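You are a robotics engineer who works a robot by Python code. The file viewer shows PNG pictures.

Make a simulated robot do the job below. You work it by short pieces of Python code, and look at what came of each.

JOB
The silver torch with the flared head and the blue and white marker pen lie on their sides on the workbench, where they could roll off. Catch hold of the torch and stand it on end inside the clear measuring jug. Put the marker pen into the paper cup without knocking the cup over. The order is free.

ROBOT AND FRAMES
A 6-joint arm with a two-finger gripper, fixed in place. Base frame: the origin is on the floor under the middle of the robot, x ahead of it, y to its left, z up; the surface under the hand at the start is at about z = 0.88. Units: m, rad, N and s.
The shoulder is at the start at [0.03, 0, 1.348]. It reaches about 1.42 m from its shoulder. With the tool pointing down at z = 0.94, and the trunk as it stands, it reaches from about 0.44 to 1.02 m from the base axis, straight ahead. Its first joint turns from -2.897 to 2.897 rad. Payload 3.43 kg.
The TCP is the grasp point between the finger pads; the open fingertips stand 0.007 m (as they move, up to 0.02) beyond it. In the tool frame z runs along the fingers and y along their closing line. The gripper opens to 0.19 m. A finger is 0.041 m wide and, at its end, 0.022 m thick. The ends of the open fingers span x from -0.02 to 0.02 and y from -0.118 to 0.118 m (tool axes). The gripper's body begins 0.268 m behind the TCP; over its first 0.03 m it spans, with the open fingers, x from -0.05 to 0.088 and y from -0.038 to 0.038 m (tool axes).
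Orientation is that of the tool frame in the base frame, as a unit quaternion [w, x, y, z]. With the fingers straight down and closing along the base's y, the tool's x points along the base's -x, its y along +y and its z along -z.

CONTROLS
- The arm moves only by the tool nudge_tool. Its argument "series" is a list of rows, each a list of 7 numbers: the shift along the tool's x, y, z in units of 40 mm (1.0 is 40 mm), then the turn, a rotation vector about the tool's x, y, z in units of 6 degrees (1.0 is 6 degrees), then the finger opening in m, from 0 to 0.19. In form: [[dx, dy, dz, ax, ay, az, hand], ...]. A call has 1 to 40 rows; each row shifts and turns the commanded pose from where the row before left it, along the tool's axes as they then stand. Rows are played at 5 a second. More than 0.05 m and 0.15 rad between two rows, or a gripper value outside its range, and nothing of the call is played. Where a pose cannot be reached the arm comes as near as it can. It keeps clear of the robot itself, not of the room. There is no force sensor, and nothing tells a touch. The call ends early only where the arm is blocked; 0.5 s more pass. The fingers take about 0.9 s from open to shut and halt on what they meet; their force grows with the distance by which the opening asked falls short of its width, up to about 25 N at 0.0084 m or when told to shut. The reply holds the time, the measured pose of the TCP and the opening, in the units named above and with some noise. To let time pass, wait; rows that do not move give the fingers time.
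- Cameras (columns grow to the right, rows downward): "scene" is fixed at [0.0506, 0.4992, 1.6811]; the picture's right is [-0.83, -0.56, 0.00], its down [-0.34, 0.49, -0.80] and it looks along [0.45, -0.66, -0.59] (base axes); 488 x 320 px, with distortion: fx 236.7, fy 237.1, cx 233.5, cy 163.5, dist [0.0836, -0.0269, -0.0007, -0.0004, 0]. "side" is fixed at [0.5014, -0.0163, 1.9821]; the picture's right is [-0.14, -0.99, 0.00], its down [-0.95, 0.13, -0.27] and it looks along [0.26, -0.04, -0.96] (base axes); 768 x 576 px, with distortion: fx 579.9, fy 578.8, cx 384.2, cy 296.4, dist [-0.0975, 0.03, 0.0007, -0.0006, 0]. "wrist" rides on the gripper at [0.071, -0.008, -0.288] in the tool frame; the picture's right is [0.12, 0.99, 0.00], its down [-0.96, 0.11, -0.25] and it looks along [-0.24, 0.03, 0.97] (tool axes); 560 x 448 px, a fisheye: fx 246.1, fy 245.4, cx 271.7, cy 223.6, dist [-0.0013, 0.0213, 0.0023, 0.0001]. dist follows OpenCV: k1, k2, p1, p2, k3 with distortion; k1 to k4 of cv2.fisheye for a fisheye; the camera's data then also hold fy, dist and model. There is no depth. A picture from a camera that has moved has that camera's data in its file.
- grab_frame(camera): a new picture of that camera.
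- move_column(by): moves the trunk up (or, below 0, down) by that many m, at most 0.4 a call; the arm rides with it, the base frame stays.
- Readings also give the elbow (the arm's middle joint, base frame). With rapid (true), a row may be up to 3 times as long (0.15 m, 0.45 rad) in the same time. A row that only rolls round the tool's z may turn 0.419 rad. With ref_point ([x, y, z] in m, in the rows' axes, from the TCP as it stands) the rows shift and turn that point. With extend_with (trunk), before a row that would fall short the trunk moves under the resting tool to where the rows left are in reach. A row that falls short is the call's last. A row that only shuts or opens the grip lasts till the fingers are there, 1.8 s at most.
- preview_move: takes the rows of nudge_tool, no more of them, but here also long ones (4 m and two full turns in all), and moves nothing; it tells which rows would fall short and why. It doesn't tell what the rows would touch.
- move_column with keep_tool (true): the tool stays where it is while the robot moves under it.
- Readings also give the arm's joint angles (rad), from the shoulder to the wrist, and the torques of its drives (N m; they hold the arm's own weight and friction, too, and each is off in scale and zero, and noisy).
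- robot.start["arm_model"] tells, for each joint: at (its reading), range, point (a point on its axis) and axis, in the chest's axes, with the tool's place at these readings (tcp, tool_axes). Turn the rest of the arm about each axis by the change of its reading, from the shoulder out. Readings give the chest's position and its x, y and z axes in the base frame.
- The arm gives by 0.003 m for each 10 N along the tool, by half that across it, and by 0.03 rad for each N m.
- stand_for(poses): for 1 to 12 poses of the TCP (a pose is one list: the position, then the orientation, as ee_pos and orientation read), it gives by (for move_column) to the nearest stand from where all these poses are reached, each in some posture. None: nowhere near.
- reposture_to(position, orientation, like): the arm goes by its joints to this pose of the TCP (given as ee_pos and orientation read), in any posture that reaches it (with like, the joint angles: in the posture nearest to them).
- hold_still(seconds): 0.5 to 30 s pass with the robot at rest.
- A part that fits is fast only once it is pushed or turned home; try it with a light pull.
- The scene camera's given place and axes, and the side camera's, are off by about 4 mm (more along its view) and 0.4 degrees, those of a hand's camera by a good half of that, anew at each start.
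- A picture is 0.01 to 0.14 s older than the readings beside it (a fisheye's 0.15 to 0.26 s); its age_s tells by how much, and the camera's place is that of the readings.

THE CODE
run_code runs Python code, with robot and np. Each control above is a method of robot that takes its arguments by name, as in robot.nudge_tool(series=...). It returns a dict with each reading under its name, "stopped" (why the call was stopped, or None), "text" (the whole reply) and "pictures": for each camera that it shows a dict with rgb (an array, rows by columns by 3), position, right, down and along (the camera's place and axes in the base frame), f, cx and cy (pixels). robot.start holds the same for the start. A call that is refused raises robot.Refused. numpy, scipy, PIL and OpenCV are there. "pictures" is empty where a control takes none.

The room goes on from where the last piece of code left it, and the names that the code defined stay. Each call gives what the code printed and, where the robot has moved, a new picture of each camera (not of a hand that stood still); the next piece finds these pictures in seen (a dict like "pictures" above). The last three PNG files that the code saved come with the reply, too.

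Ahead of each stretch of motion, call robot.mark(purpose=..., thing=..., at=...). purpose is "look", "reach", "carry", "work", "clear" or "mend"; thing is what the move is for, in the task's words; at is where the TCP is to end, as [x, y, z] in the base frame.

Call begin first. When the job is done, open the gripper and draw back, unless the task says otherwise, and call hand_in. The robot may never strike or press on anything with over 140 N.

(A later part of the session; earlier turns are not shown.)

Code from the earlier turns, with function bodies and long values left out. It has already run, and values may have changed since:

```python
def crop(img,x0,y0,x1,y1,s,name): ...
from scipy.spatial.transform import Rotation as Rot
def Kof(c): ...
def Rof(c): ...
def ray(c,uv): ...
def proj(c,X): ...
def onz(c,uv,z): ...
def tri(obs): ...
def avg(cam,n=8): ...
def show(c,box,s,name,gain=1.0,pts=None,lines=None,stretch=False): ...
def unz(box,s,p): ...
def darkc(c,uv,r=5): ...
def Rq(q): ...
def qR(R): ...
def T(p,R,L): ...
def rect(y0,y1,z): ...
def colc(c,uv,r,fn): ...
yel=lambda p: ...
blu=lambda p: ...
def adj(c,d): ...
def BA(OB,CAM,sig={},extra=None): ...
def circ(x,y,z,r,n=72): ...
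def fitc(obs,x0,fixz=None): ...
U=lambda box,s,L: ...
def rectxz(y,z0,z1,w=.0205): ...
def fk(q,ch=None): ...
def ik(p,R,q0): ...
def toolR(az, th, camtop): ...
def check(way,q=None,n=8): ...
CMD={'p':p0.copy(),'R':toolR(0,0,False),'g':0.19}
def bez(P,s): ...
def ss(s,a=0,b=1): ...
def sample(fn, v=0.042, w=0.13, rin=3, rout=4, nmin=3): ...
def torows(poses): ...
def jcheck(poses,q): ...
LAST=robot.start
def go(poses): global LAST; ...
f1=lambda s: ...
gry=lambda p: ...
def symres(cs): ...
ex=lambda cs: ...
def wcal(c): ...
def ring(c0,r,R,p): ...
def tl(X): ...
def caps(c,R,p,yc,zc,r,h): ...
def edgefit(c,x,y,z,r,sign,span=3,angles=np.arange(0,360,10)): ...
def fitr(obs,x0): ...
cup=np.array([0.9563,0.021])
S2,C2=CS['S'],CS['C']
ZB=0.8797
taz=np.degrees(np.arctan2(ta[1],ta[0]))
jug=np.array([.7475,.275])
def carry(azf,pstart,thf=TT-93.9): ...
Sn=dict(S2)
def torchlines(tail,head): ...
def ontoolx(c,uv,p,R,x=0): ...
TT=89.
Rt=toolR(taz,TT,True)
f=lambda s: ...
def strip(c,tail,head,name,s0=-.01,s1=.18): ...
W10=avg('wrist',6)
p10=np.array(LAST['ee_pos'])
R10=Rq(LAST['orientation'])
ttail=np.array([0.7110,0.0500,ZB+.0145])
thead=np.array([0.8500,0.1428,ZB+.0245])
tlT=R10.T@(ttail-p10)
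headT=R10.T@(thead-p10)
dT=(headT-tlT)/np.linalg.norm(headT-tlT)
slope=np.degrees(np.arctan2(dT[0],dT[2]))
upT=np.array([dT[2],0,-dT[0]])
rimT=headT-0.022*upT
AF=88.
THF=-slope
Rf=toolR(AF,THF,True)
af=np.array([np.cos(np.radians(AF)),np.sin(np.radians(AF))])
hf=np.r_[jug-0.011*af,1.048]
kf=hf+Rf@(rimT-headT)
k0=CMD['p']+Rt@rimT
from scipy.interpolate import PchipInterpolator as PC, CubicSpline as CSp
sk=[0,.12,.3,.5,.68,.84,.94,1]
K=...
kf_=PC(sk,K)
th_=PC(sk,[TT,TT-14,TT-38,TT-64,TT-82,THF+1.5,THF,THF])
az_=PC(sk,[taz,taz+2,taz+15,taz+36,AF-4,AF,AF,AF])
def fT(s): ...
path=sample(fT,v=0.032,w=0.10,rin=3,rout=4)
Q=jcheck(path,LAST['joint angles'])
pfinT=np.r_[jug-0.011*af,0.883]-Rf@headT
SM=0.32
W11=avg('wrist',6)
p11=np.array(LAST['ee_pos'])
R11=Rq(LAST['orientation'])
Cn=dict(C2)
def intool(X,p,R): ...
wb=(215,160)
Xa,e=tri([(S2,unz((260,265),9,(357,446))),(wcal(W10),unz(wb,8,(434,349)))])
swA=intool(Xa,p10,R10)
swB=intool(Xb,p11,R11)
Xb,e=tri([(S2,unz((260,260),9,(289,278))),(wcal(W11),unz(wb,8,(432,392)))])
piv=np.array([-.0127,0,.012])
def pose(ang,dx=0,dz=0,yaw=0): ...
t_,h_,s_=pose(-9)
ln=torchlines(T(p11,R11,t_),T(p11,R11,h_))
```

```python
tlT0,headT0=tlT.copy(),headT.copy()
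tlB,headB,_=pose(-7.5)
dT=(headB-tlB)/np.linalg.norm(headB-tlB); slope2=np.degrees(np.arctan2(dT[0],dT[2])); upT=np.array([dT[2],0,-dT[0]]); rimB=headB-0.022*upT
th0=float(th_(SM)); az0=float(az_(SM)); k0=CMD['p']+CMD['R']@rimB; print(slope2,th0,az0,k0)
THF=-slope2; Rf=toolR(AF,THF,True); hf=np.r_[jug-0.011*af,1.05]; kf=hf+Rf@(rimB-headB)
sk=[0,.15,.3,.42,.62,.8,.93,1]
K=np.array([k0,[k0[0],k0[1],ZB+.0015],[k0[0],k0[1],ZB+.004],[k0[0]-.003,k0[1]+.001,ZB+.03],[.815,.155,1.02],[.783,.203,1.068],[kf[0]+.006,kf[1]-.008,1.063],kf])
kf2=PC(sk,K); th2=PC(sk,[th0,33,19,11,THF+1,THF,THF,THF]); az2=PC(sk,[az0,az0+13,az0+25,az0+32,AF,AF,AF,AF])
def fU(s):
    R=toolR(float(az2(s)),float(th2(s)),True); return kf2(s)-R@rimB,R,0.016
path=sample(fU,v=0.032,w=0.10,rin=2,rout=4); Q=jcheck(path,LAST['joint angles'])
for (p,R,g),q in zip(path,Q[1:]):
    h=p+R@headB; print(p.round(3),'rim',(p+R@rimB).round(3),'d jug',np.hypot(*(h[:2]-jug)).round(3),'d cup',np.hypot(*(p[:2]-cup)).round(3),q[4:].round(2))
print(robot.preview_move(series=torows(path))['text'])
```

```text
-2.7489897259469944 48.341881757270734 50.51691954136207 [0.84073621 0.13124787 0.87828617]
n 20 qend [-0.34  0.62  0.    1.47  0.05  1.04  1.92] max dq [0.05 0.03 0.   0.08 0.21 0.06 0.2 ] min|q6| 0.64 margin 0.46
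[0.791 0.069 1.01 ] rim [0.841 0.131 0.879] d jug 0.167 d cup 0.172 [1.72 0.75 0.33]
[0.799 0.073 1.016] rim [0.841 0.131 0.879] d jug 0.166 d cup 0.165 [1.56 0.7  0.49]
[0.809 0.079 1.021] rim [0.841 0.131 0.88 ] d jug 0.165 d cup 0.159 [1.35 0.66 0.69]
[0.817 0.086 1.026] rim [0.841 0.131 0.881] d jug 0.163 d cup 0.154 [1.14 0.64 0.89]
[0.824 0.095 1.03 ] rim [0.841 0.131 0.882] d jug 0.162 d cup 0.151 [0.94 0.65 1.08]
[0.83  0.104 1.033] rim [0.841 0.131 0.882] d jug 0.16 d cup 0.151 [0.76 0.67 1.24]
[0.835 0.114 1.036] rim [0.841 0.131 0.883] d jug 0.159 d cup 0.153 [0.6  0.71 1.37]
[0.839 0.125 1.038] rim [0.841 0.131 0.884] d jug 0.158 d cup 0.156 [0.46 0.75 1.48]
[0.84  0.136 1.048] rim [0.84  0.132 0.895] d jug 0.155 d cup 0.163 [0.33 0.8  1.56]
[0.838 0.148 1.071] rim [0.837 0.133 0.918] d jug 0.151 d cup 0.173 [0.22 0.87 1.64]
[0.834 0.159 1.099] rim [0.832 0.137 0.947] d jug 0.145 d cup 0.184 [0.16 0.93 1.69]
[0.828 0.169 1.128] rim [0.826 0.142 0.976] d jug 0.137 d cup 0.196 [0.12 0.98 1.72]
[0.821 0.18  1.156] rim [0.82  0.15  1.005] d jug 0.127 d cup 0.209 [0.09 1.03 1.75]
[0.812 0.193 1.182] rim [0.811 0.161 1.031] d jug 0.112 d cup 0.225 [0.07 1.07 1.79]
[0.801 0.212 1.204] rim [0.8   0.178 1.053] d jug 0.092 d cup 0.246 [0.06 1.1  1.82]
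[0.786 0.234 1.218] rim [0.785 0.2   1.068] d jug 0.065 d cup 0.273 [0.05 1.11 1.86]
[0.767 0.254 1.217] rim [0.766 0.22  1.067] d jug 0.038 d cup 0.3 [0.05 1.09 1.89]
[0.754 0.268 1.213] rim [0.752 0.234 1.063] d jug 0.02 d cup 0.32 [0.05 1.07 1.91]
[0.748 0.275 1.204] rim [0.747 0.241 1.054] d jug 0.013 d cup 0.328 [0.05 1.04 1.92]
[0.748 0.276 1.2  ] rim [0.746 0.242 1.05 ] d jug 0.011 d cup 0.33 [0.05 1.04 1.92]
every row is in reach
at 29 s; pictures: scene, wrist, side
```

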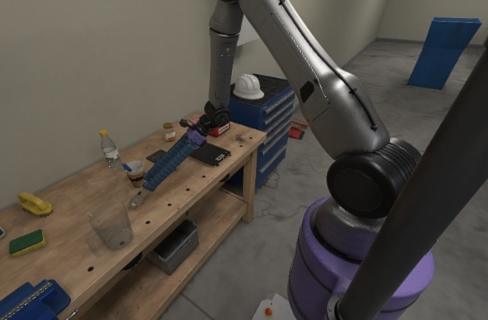

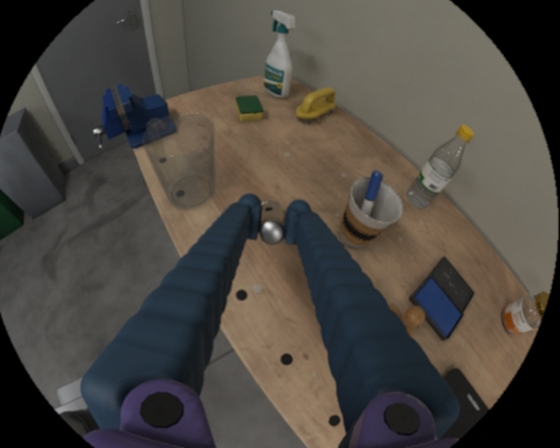

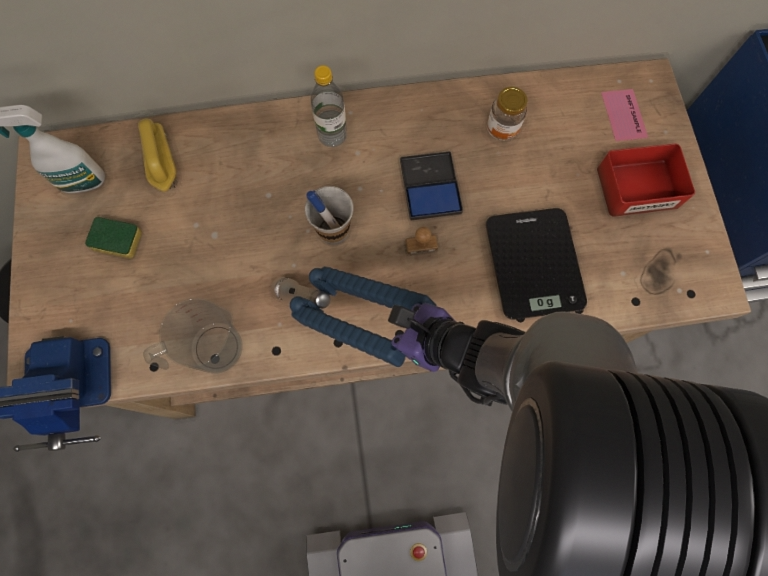

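```python
robot.mark(purpose='carry',thing='silver torch',at=[float(a) for a in (np.r_[jug-0.011*af,0.883]-Rf@headB)])
r=go(path)
W12=avg('wrist',8); p12=np.array(LAST['ee_pos']);R12=Rq(LAST['orientation'])
Sn['rgb']=avg('side',8)['rgb']; Cn['rgb']=avg('scene',10)['rgb']
jl=[(circ(.7475,.275,1.024,.0585),(0,255,0)),(circ(.7475,.275,.882,.0405),(0,255,0))]
ln=torchlines(T(p12,R12,tlB),T(p12,R12,headB))+jl
show(wcal(W12),(215,160,335,280),8,'a.png',gain=1.6,lines=ln)
show(Sn,(100,240,260,390),7,'b.png',gain=1.5,lines=ln)
show(Cn,(55,140,150,260),9,'c.png',gain=1.6,lines=ln)
```

```text
time_s: 33.5
ee_pos: [0.7491, 0.2754, 1.1996]
orientation: [-0.017, 0.72, 0.694, 0.019]
gripper_width: 0.0298
joint angles: [-0.342, 0.609, 0.0, 1.477, 0.054, 1.037, 1.922]
joint torques: [3.46, -48.79, 2.29, -14.28, 0.75, 0.13, 0.07]
elbow: [0.3709, 0.1244, 1.7914]
joints allow a turn about the tool's z of: [1.047, -4.887]
trunk travel left (down, up): [-0.325, 0.115]
chest position: [0.0016, 0.0006, 1.347]
chest axes: [[1.0, 0.0, -0.0012], [0.0, 1.0, -0.0001], [0.0012, 0.0001, 1.0]]
stopped None pos err mm [ 1.6 -0.8 -0.5] rot err deg [ 0.17 -0.11 -0.11]
at 34 s; pictures: scene, wrist, side, a.png, b.png, c.png
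```

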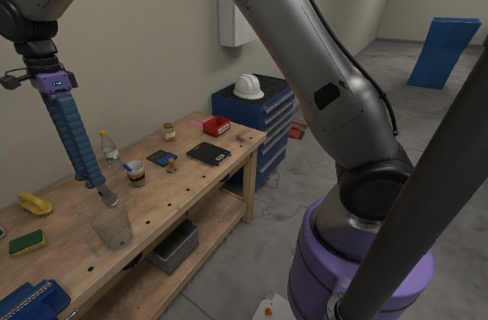

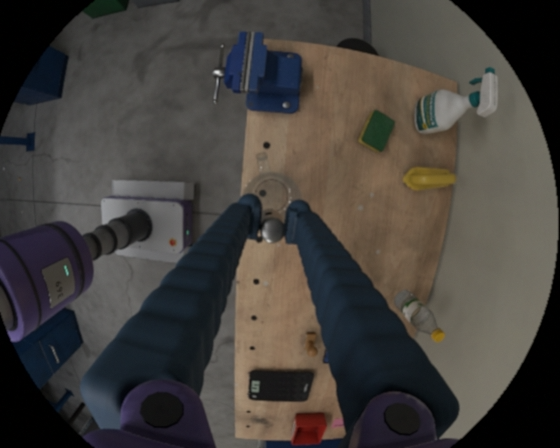

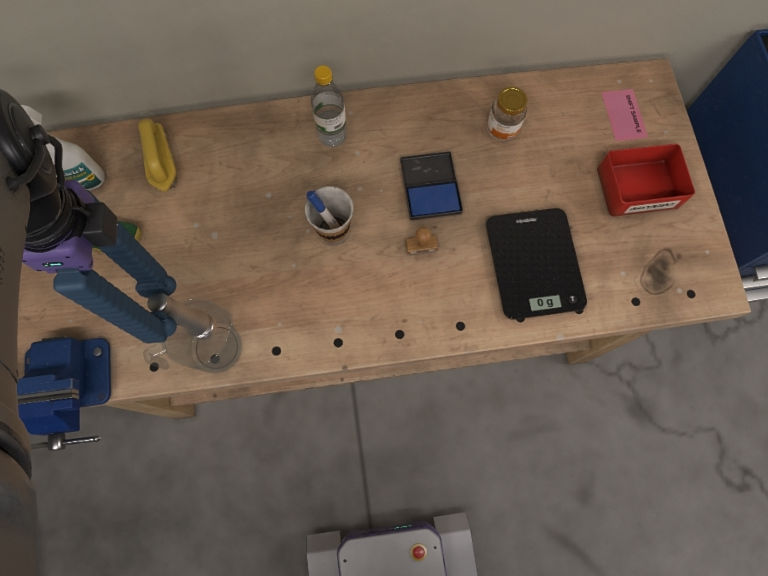

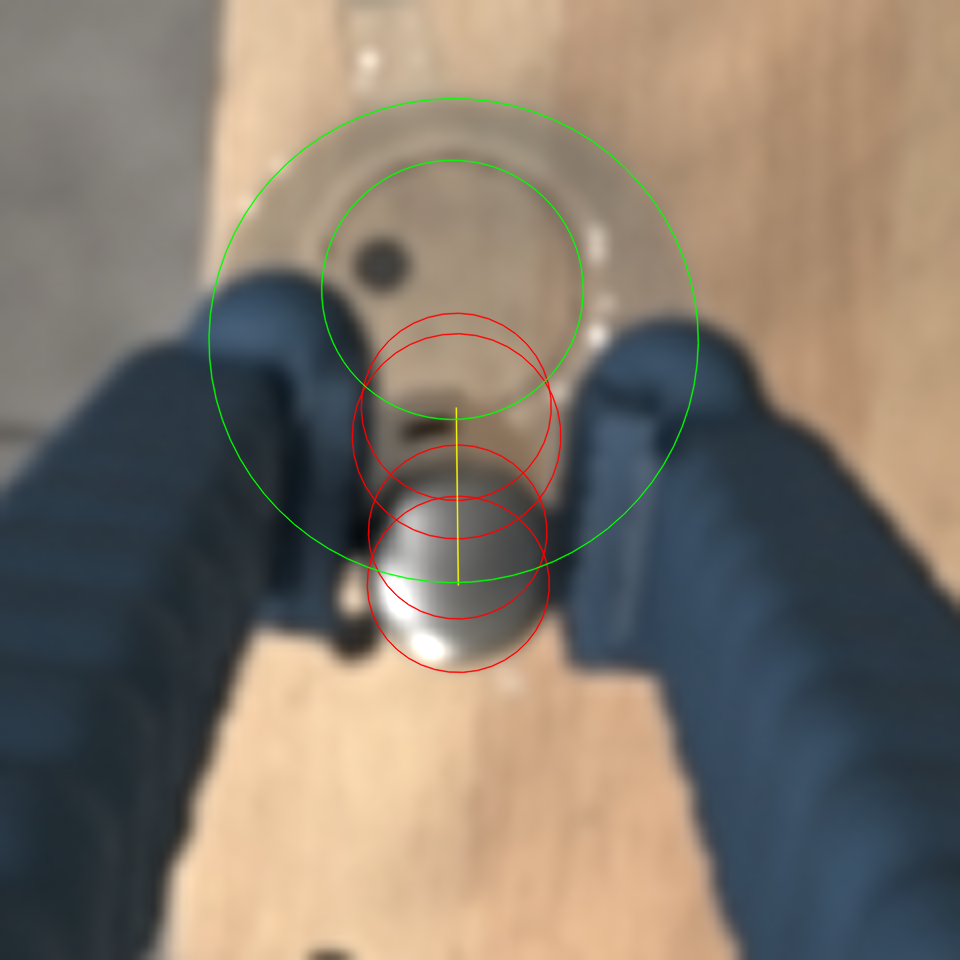

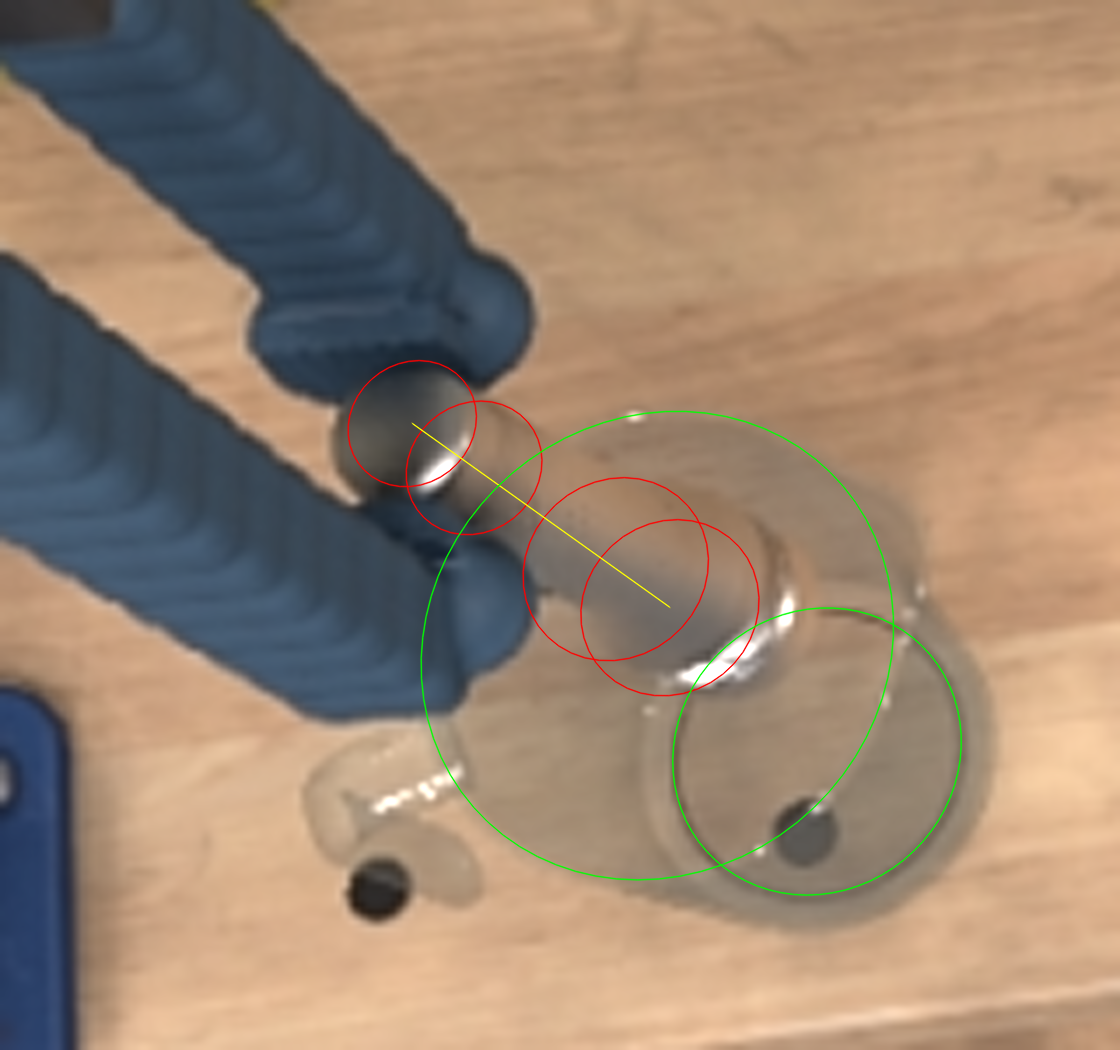

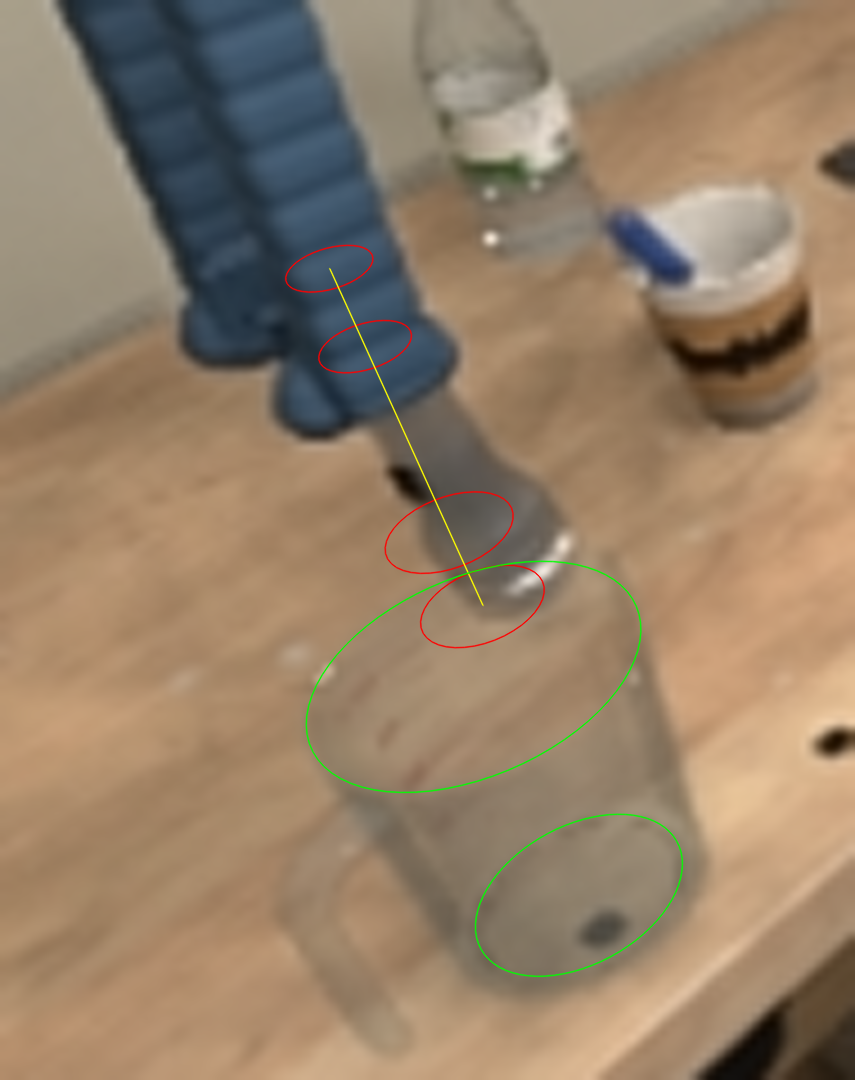

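```python
for ang in [-12,-13,-14,-15,-16]:
    t_,h_,s_=pose(ang); X=T(p12,R12,s_)
    print(ang,'wrist',(proj(wcal(W12),X)[0]-unz(wb,8,(428,428))).round(1),'scene',(proj(C2,X)[0]-unz((55,140),9,(405,483))).round(1))
def sil(c,tail,head):
    a=(head-tail)/np.linalg.norm(head-tail); L=np.linalg.norm(head-tail); out=[]
    d=(tail+head)/2-c['position']; u=np.cross(a,d); u/=np.linalg.norm(u); v=np.cross(a,u); t=np.linspace(0,2*np.pi,40)[:,None]
    prof=[(.003,.0147),(.108,.0147),(.128,.022),(L,.022)]
    for sg in(-1,1): out.append((np.array([tail+s*a+sg*r*u for s,r in prof]),(255,0,0)))
    for s,r in [(.003,.0147),(L,.022)]: out.append((tail+s*a+r*(np.cos(t)*u+np.sin(t)*v),(255,0,0)))
    return out
t_,h_,s_=pose(-14)
Sn['rgb']=avg('side',16)['rgb']; Cn['rgb']=avg('scene',16)['rgb']
show(Sn,(140,285,230,355),12,'a.png',stretch=True,lines=sil(Sn,T(p12,R12,t_),T(p12,R12,h_)))
show(Cn,(80,165,130,220),18,'b.png',stretch=True,lines=sil(Cn,T(p12,R12,t_),T(p12,R12,h_)))
show(Sn,(140,285,230,355),12,'c.png',stretch=True)
```

```text
-12 wrist [ 0.9 -2.8] scene [-1.1  0.2]
-13 wrist [ 0.8 -2.1] scene [-0.8  0.1]
-14 wrist [ 0.7 -1.5] scene [-0.4 -0.1]
-15 wrist [ 0.6 -0.8] scene [-0.1 -0.2]
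-16 wrist [ 0.6 -0.1] scene [ 0.2 -0.4]
at 34 s; pictures: a.png, b.png, c.png
```

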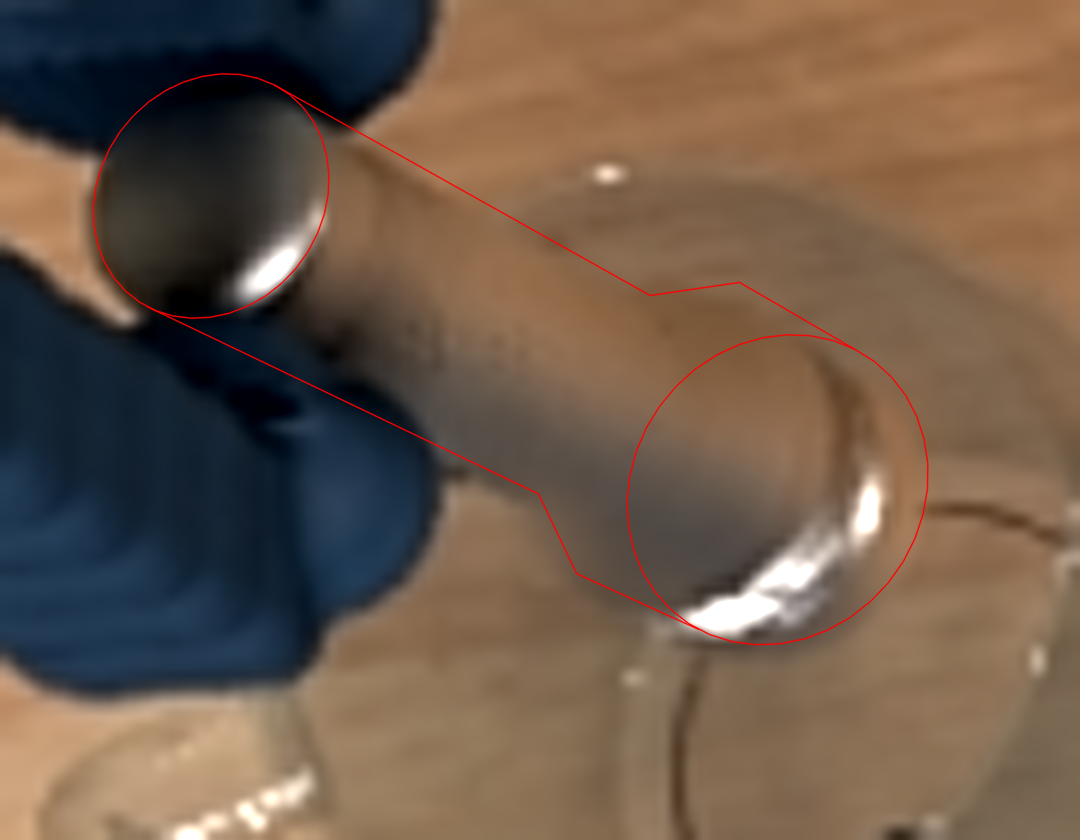

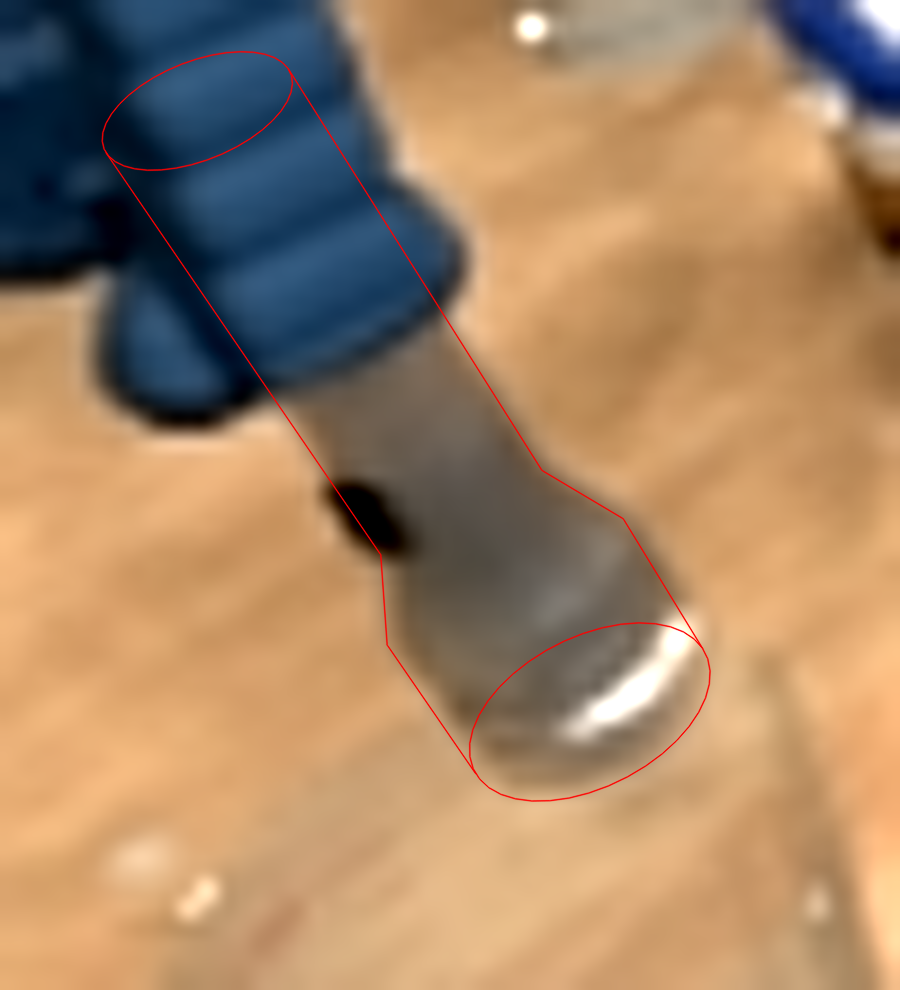

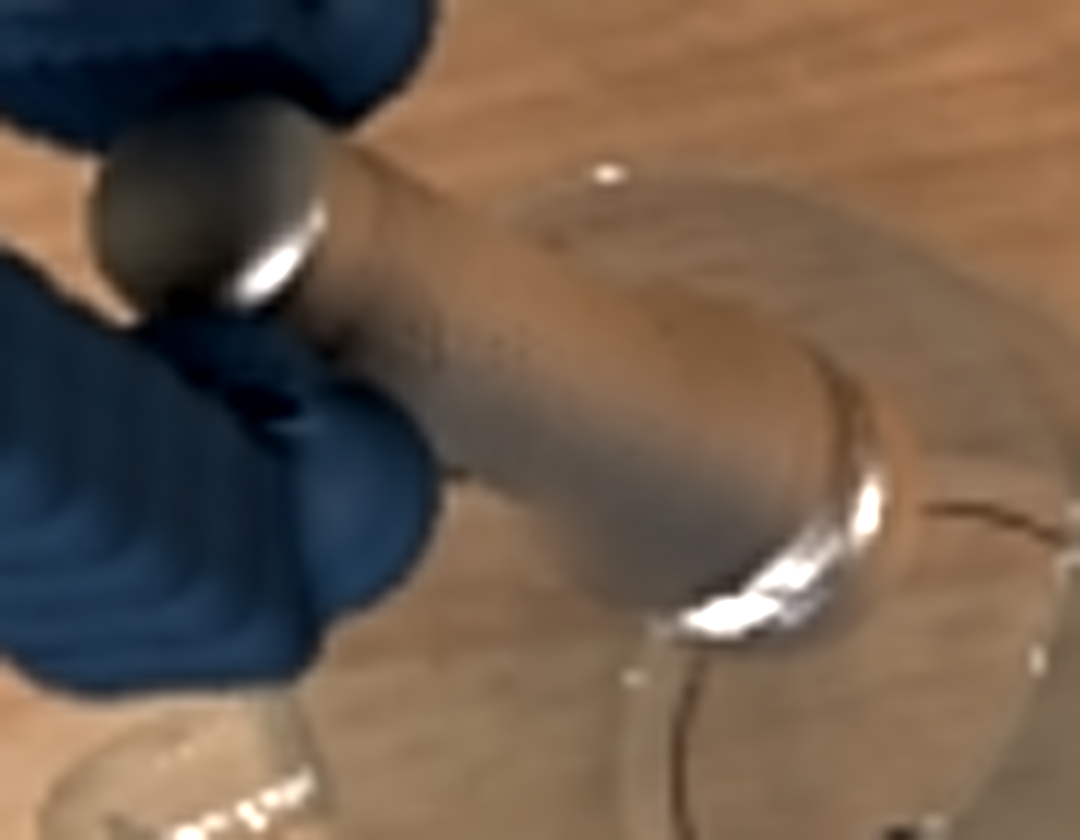

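```python
tlC,headC,swC=pose(-14.3); dT=(headC-tlC)/np.linalg.norm(headC-tlC); headC=headC-0.001*dT
slope3=np.degrees(np.arctan2(dT[0],dT[2])); TH3=-slope3; Rf3=toolR(AF,TH3,True)
h0=CMD['p']+CMD['R']@headC; h1=np.r_[jug-0.008*af,0.888]; print(slope3,h0,h1)
def fV(s):
    R=toolR(AF,THF+(TH3-THF)*ss(s,0,.35),True); h=h0+(h1-h0)*np.array([ss(s,0,.28),ss(s,0,.28),s]); return h-R@headC,R,0.016
path=sample(fV,v=0.024,w=0.05,rin=3,rout=4)
for z in [0.8855,0.8835,0.882]: path.append((np.r_[h1[:2],z]-Rf3@headC,Rf3,0.016))
print(len(path),[ (p+R@headC).round(3) for p,R,g in path])
robot.mark(purpose='carry',thing='silver torch',at=[float(a) for a in path[-1][0]])
r=go(path)
W13=avg('wrist',8); p13=np.array(LAST['ee_pos']);R13=Rq(LAST['orientation'])
Sn['rgb']=avg('side',12)['rgb']; Cn['rgb']=avg('scene',12)['rgb']
print('head',T(p13,R13,headC))
L=lambda c:sil(c,T(p13,R13,tlC),T(p13,R13,headC))+jl
show(wcal(W13),(205,145,345,285),7,'a.png',gain=1.6,lines=L(wcal(W13)))
show(Sn,(135,280,255,385),9,'b.png',gain=1.5,lines=L(Sn))
show(Cn,(75,185,150,260),14,'c.png',gain=1.6,lines=L(Cn))
```

```text
-9.548989725946996 [0.74655221 0.24785878 1.05197611] [0.7472208  0.26700487 0.888     ]
14 [array([0.747, 0.249, 1.047]), array([0.747, 0.254, 1.035]), array([0.747, 0.263, 1.02 ]), array([0.747, 0.267, 1.002]), array([0.747, 0.267, 0.98 ]), array([0.747, 0.267, 0.957]), array([0.747, 0.267, 0.935]), array([0.747, 0.267, 0.915]), array([0.747, 0.267, 0.9  ]), array([0.747, 0.267, 0.891]), array([0.747, 0.267, 0.888]), array([0.747, 0.267, 0.886]), array([0.747, 0.267, 0.884]), array([0.747, 0.267, 0.882])]
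time_s: 36.6
ee_pos: [0.7462, 0.2762, 1.0338]
orientation: [-0.059, 0.717, 0.692, 0.059]
gripper_width: 0.0298
joint angles: [-0.283, 0.75, 0.0, 1.656, 0.25, 0.698, 1.7]
joint torques: [3.58, -51.64, 2.26, -11.14, 0.83, -0.03, 0.1]
elbow: [0.4346, 0.1181, 1.7369]
joints allow a turn about the tool's z of: [1.222, -4.712]
trunk travel left (down, up): [-0.325, 0.115]
chest position: [0.0014, 0.0006, 1.347]
chest axes: [[1.0, 0.0, -0.0011], [0.0, 1.0, -0.0001], [0.0011, 0.0001, 1.0]]
stopped None pos err mm [-1.4 -1.5  1.4] rot err deg [ 0.03  0.17 -0.02]
head [0.74538272 0.26561173 0.88338482]
at 37 s; pictures: scene, wrist, side, a.png, b.png, c.png
```

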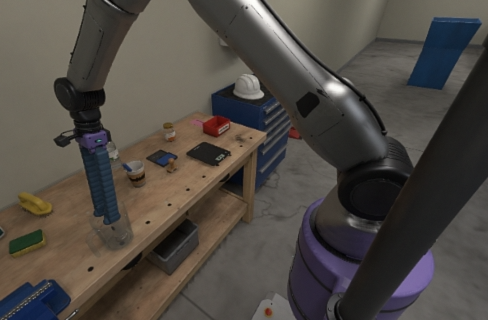

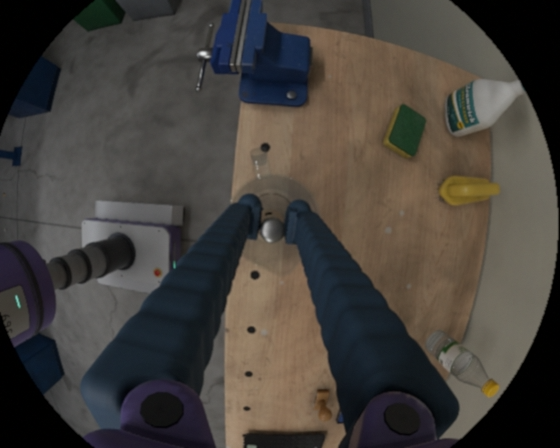

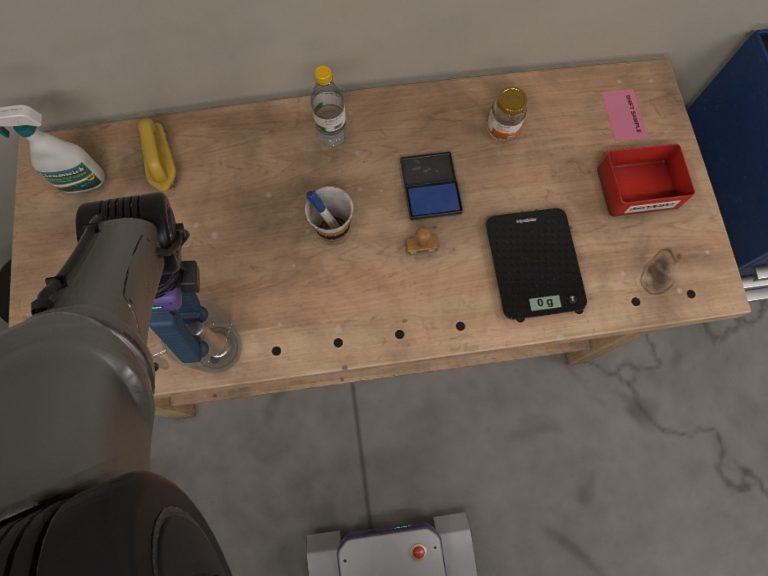

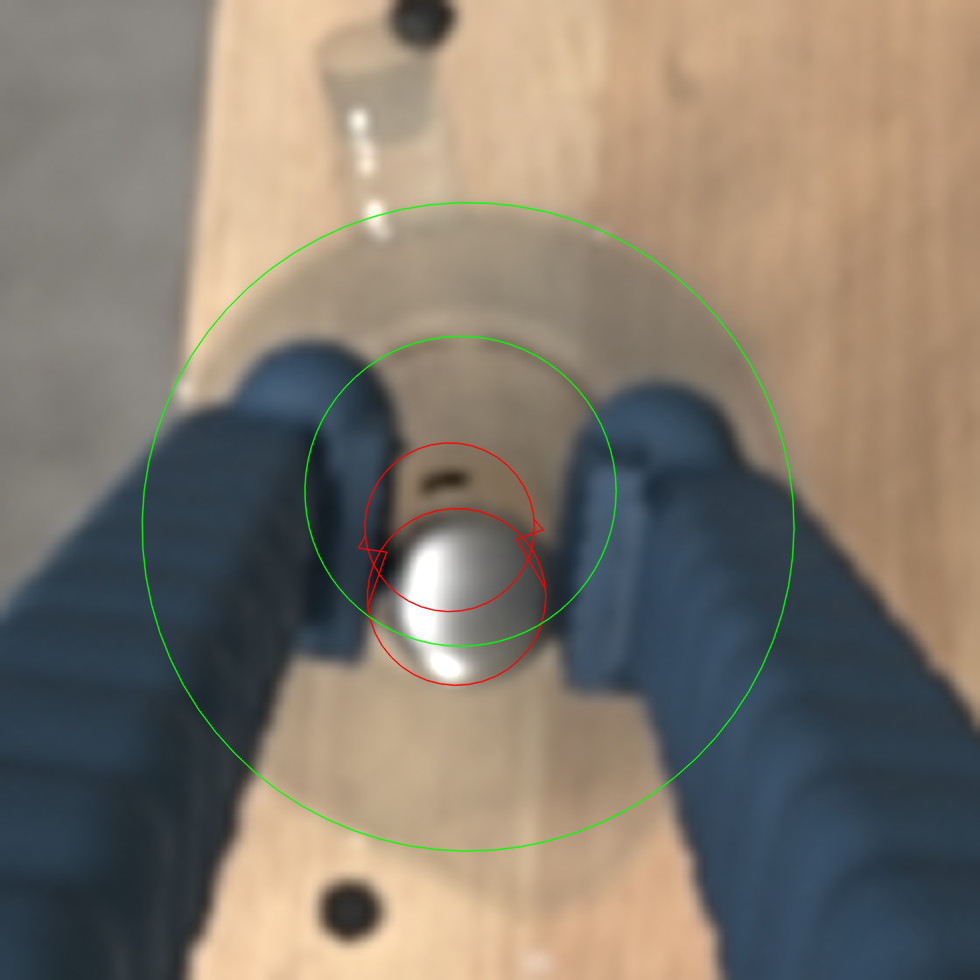

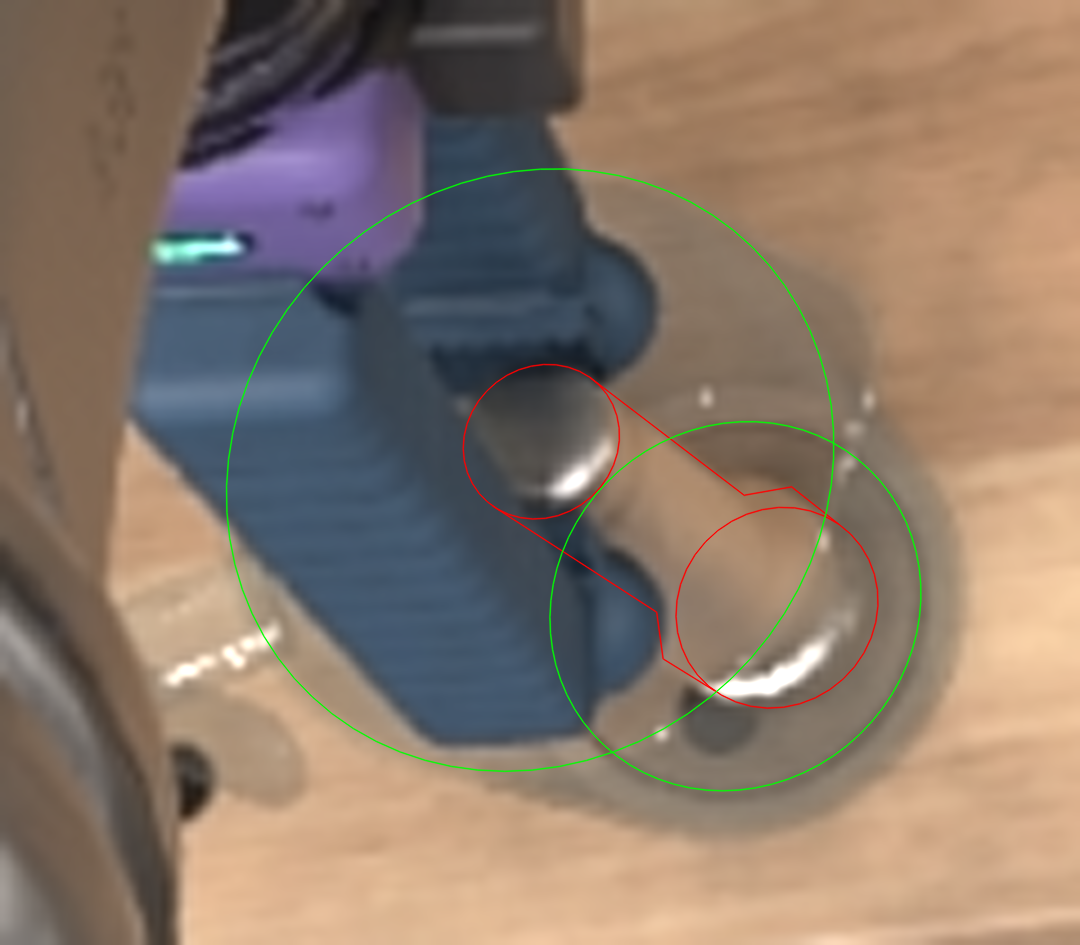

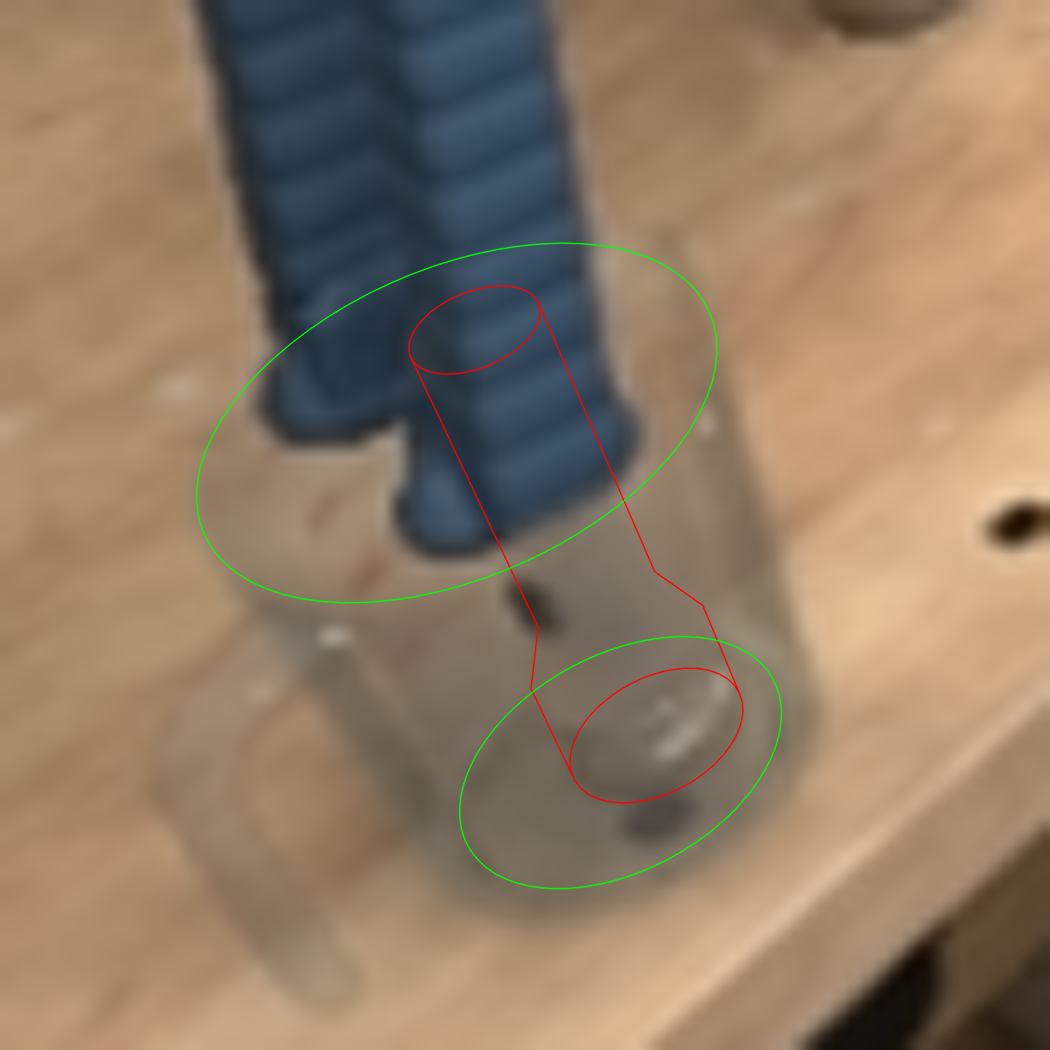

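```python
def readavg(n=10):
    L=[robot.grab_frame(camera='scene') for i in range(n)]
    if 'ee_pos' in L[0]: return np.mean([l['ee_pos'] for l in L],0).round(4),np.mean([l['joint torques'] for l in L],0).round(2)
print(readavg())
pa=CMD['p'].copy()
r=go([(pa+[0.0005,0.0003,-0.0022],Rf3,0.016)])
print(readavg())
W14=avg('wrist',8); p14=np.array(LAST['ee_pos']);R14=Rq(LAST['orientation'])
print('switch px before/after',darkc(W13,(268,213),4),darkc(W14,(268,213),4))
Sn['rgb']=avg('side',12)['rgb']
show(Sn,(135,280,255,385),9,'b.png',gain=1.5,lines=jl)
```

```text
None
time_s: 37.2
ee_pos: [0.7468, 0.2773, 1.0332]
orientation: [-0.059, 0.717, 0.692, 0.059]
gripper_width: 0.0298
joint angles: [-0.283, 0.752, 0.0, 1.655, 0.25, 0.696, 1.7]
joint torques: [3.48, -48.49, 3.07, -10.51, 0.55, -0.35, 0.21]
elbow: [0.4354, 0.117, 1.7305]
joints allow a turn about the tool's z of: [1.222, -4.712]
trunk travel left (down, up): [-0.325, 0.115]
chest position: [0.0011, 0.0006, 1.347]
chest axes: [[1.0, 0.0, -0.0008], [0.0, 1.0, -0.0001], [0.0008, 0.0001, 1.0]]
stopped None pos err mm [-1.3 -0.7  3. ] rot err deg [ 0.03  0.17 -0.02]
None
switch px before/after [268.23608741 213.23055733] [268.0725309  213.33385937]
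at 37 s; pictures: scene, wrist, side, b.png
```

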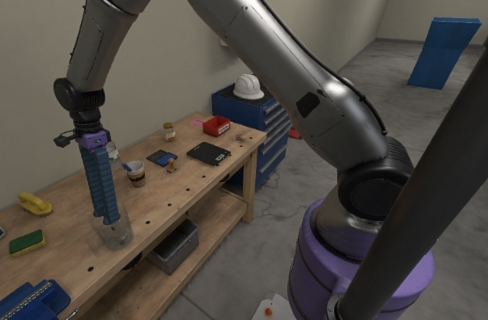

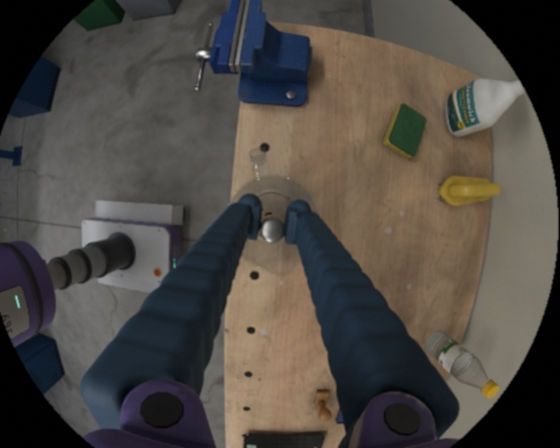

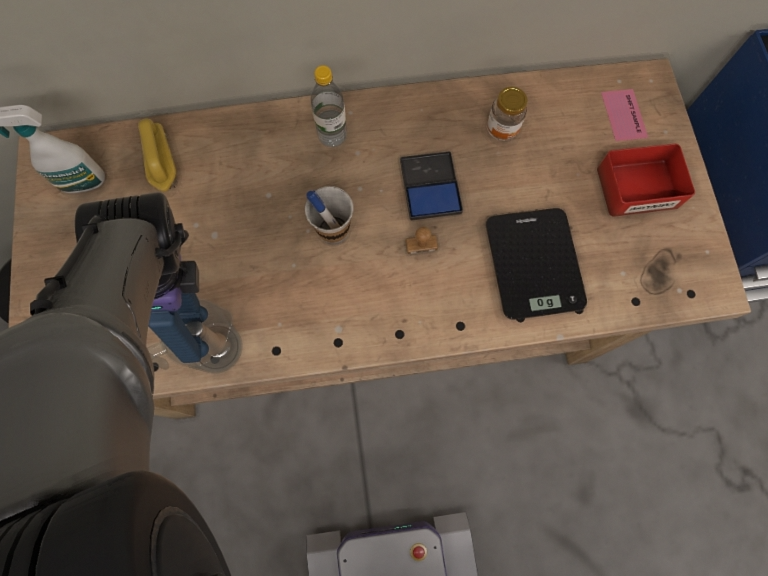

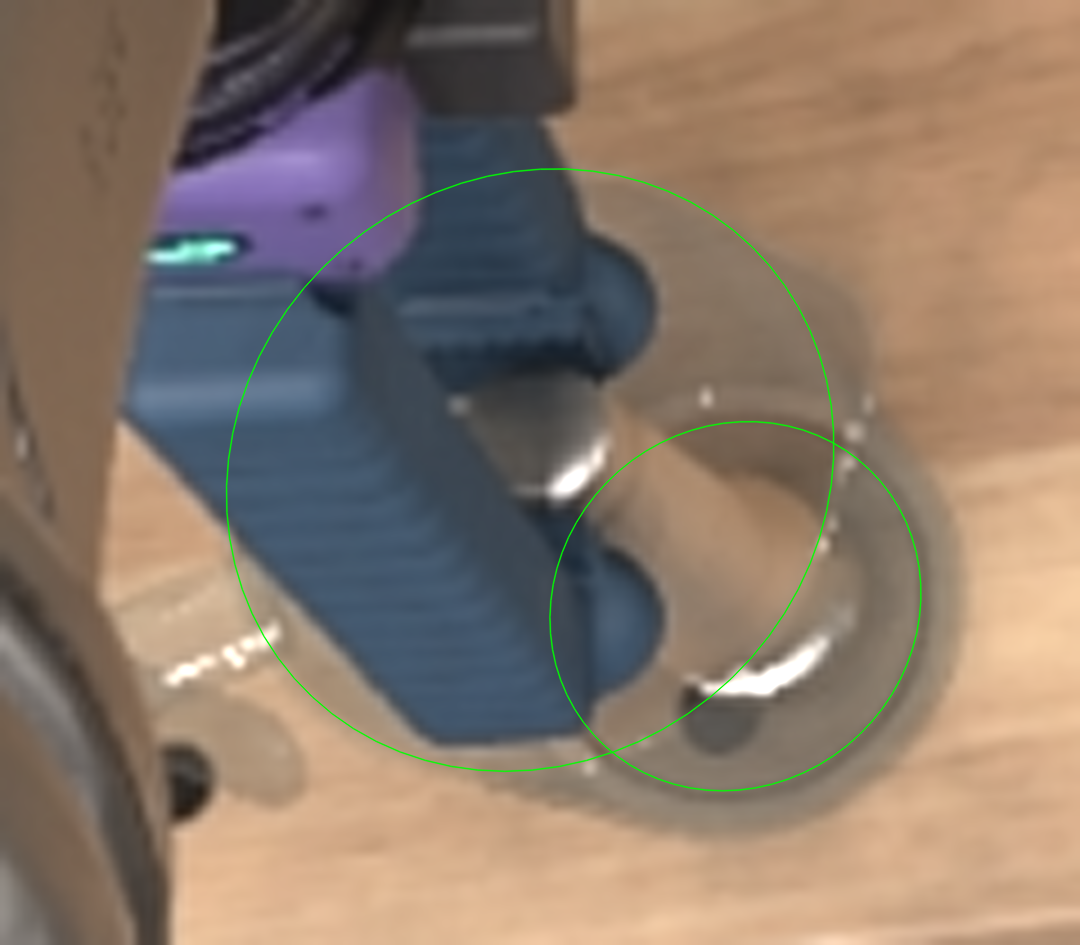

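```python
pa=CMD['p'].copy(); pb=pa+[0,0,0.002]; pe=pb+[-0.03,-0.02,0.16]
path=[(pb,Rf3,0.026),(pb,Rf3,0.034),(pb+[0,0,.002],Rf3,0.040)]
def fW(s):
    p=bez([pb+[0,0,.002],pb+[0,0,.07],pb+[0,0,.12],pe],s); return p,Rf3,0.040+0.06*ss(p[2]-pb[2],0.006,0.11)
path+=sample(fW,v=0.035,rin=4,rout=3)
print([(round(p[2]-pb[2],3),round(g,3)) for p,_,g in path])
robot.mark(purpose='clear',thing='silver torch',at=[float(a) for a in pe])
r=go(path)
W15=avg('wrist',8); Sn['rgb']=avg('side',12)['rgb']; Cn['rgb']=avg('scene',12)['rgb']
b_=np.r_[T(p14,R14,headC)[:2],.883]; t_=b_+[0,0,.166]
L=lambda c:sil(c,t_,b_)+jl
show(wcal(W15),(205,120,365,280),6,'a.png',gain=1.5,lines=L(wcal(W15)))
show(Sn,(135,280,255,385),9,'b.png',gain=1.5,lines=L(Sn))
show(Cn,(75,150,160,260),10,'c.png',gain=1.6)
```

```text
[(np.float64(0.0), 0.026), (np.float64(0.0), 0.034), (np.float64(0.002), 0.04), (np.float64(0.008), np.float64(0.04)), (np.float64(0.023), np.float64(0.044)), (np.float64(0.046), np.float64(0.06)), (np.float64(0.078), np.float64(0.087)), (np.float64(0.112), np.float64(0.1)), (np.float64(0.14), np.float64(0.1)), (np.float64(0.155), np.float64(0.1)), (np.float64(0.16), np.float64(0.1))]
time_s: 39.9
ee_pos: [0.7193, 0.2565, 1.1945]
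orientation: [-0.057, 0.718, 0.691, 0.063]
gripper_width: 0.0997
joint angles: [-0.269, 0.536, 0.0, 1.648, 0.202, 0.911, 1.756]
joint torques: [3.82, -42.64, 3.08, -12.83, 0.82, -0.05, 0.12]
elbow: [0.3494, 0.0835, 1.8153]
joints allow a turn about the tool's z of: [1.222, -4.712]
trunk travel left (down, up): [-0.325, 0.115]
chest position: [0.0011, 0.0005, 1.347]
chest axes: [[1.0, 0.0, -0.0008], [0.0, 1.0, 0.0], [0.0008, 0.0, 1.0]]
stopped None pos err mm [ 1.2 -1.5  2.3] rot err deg [ 0.18 -0.31 -0.22]
at 40 s; pictures: scene, wrist, side, a.png, b.png, c.png
```

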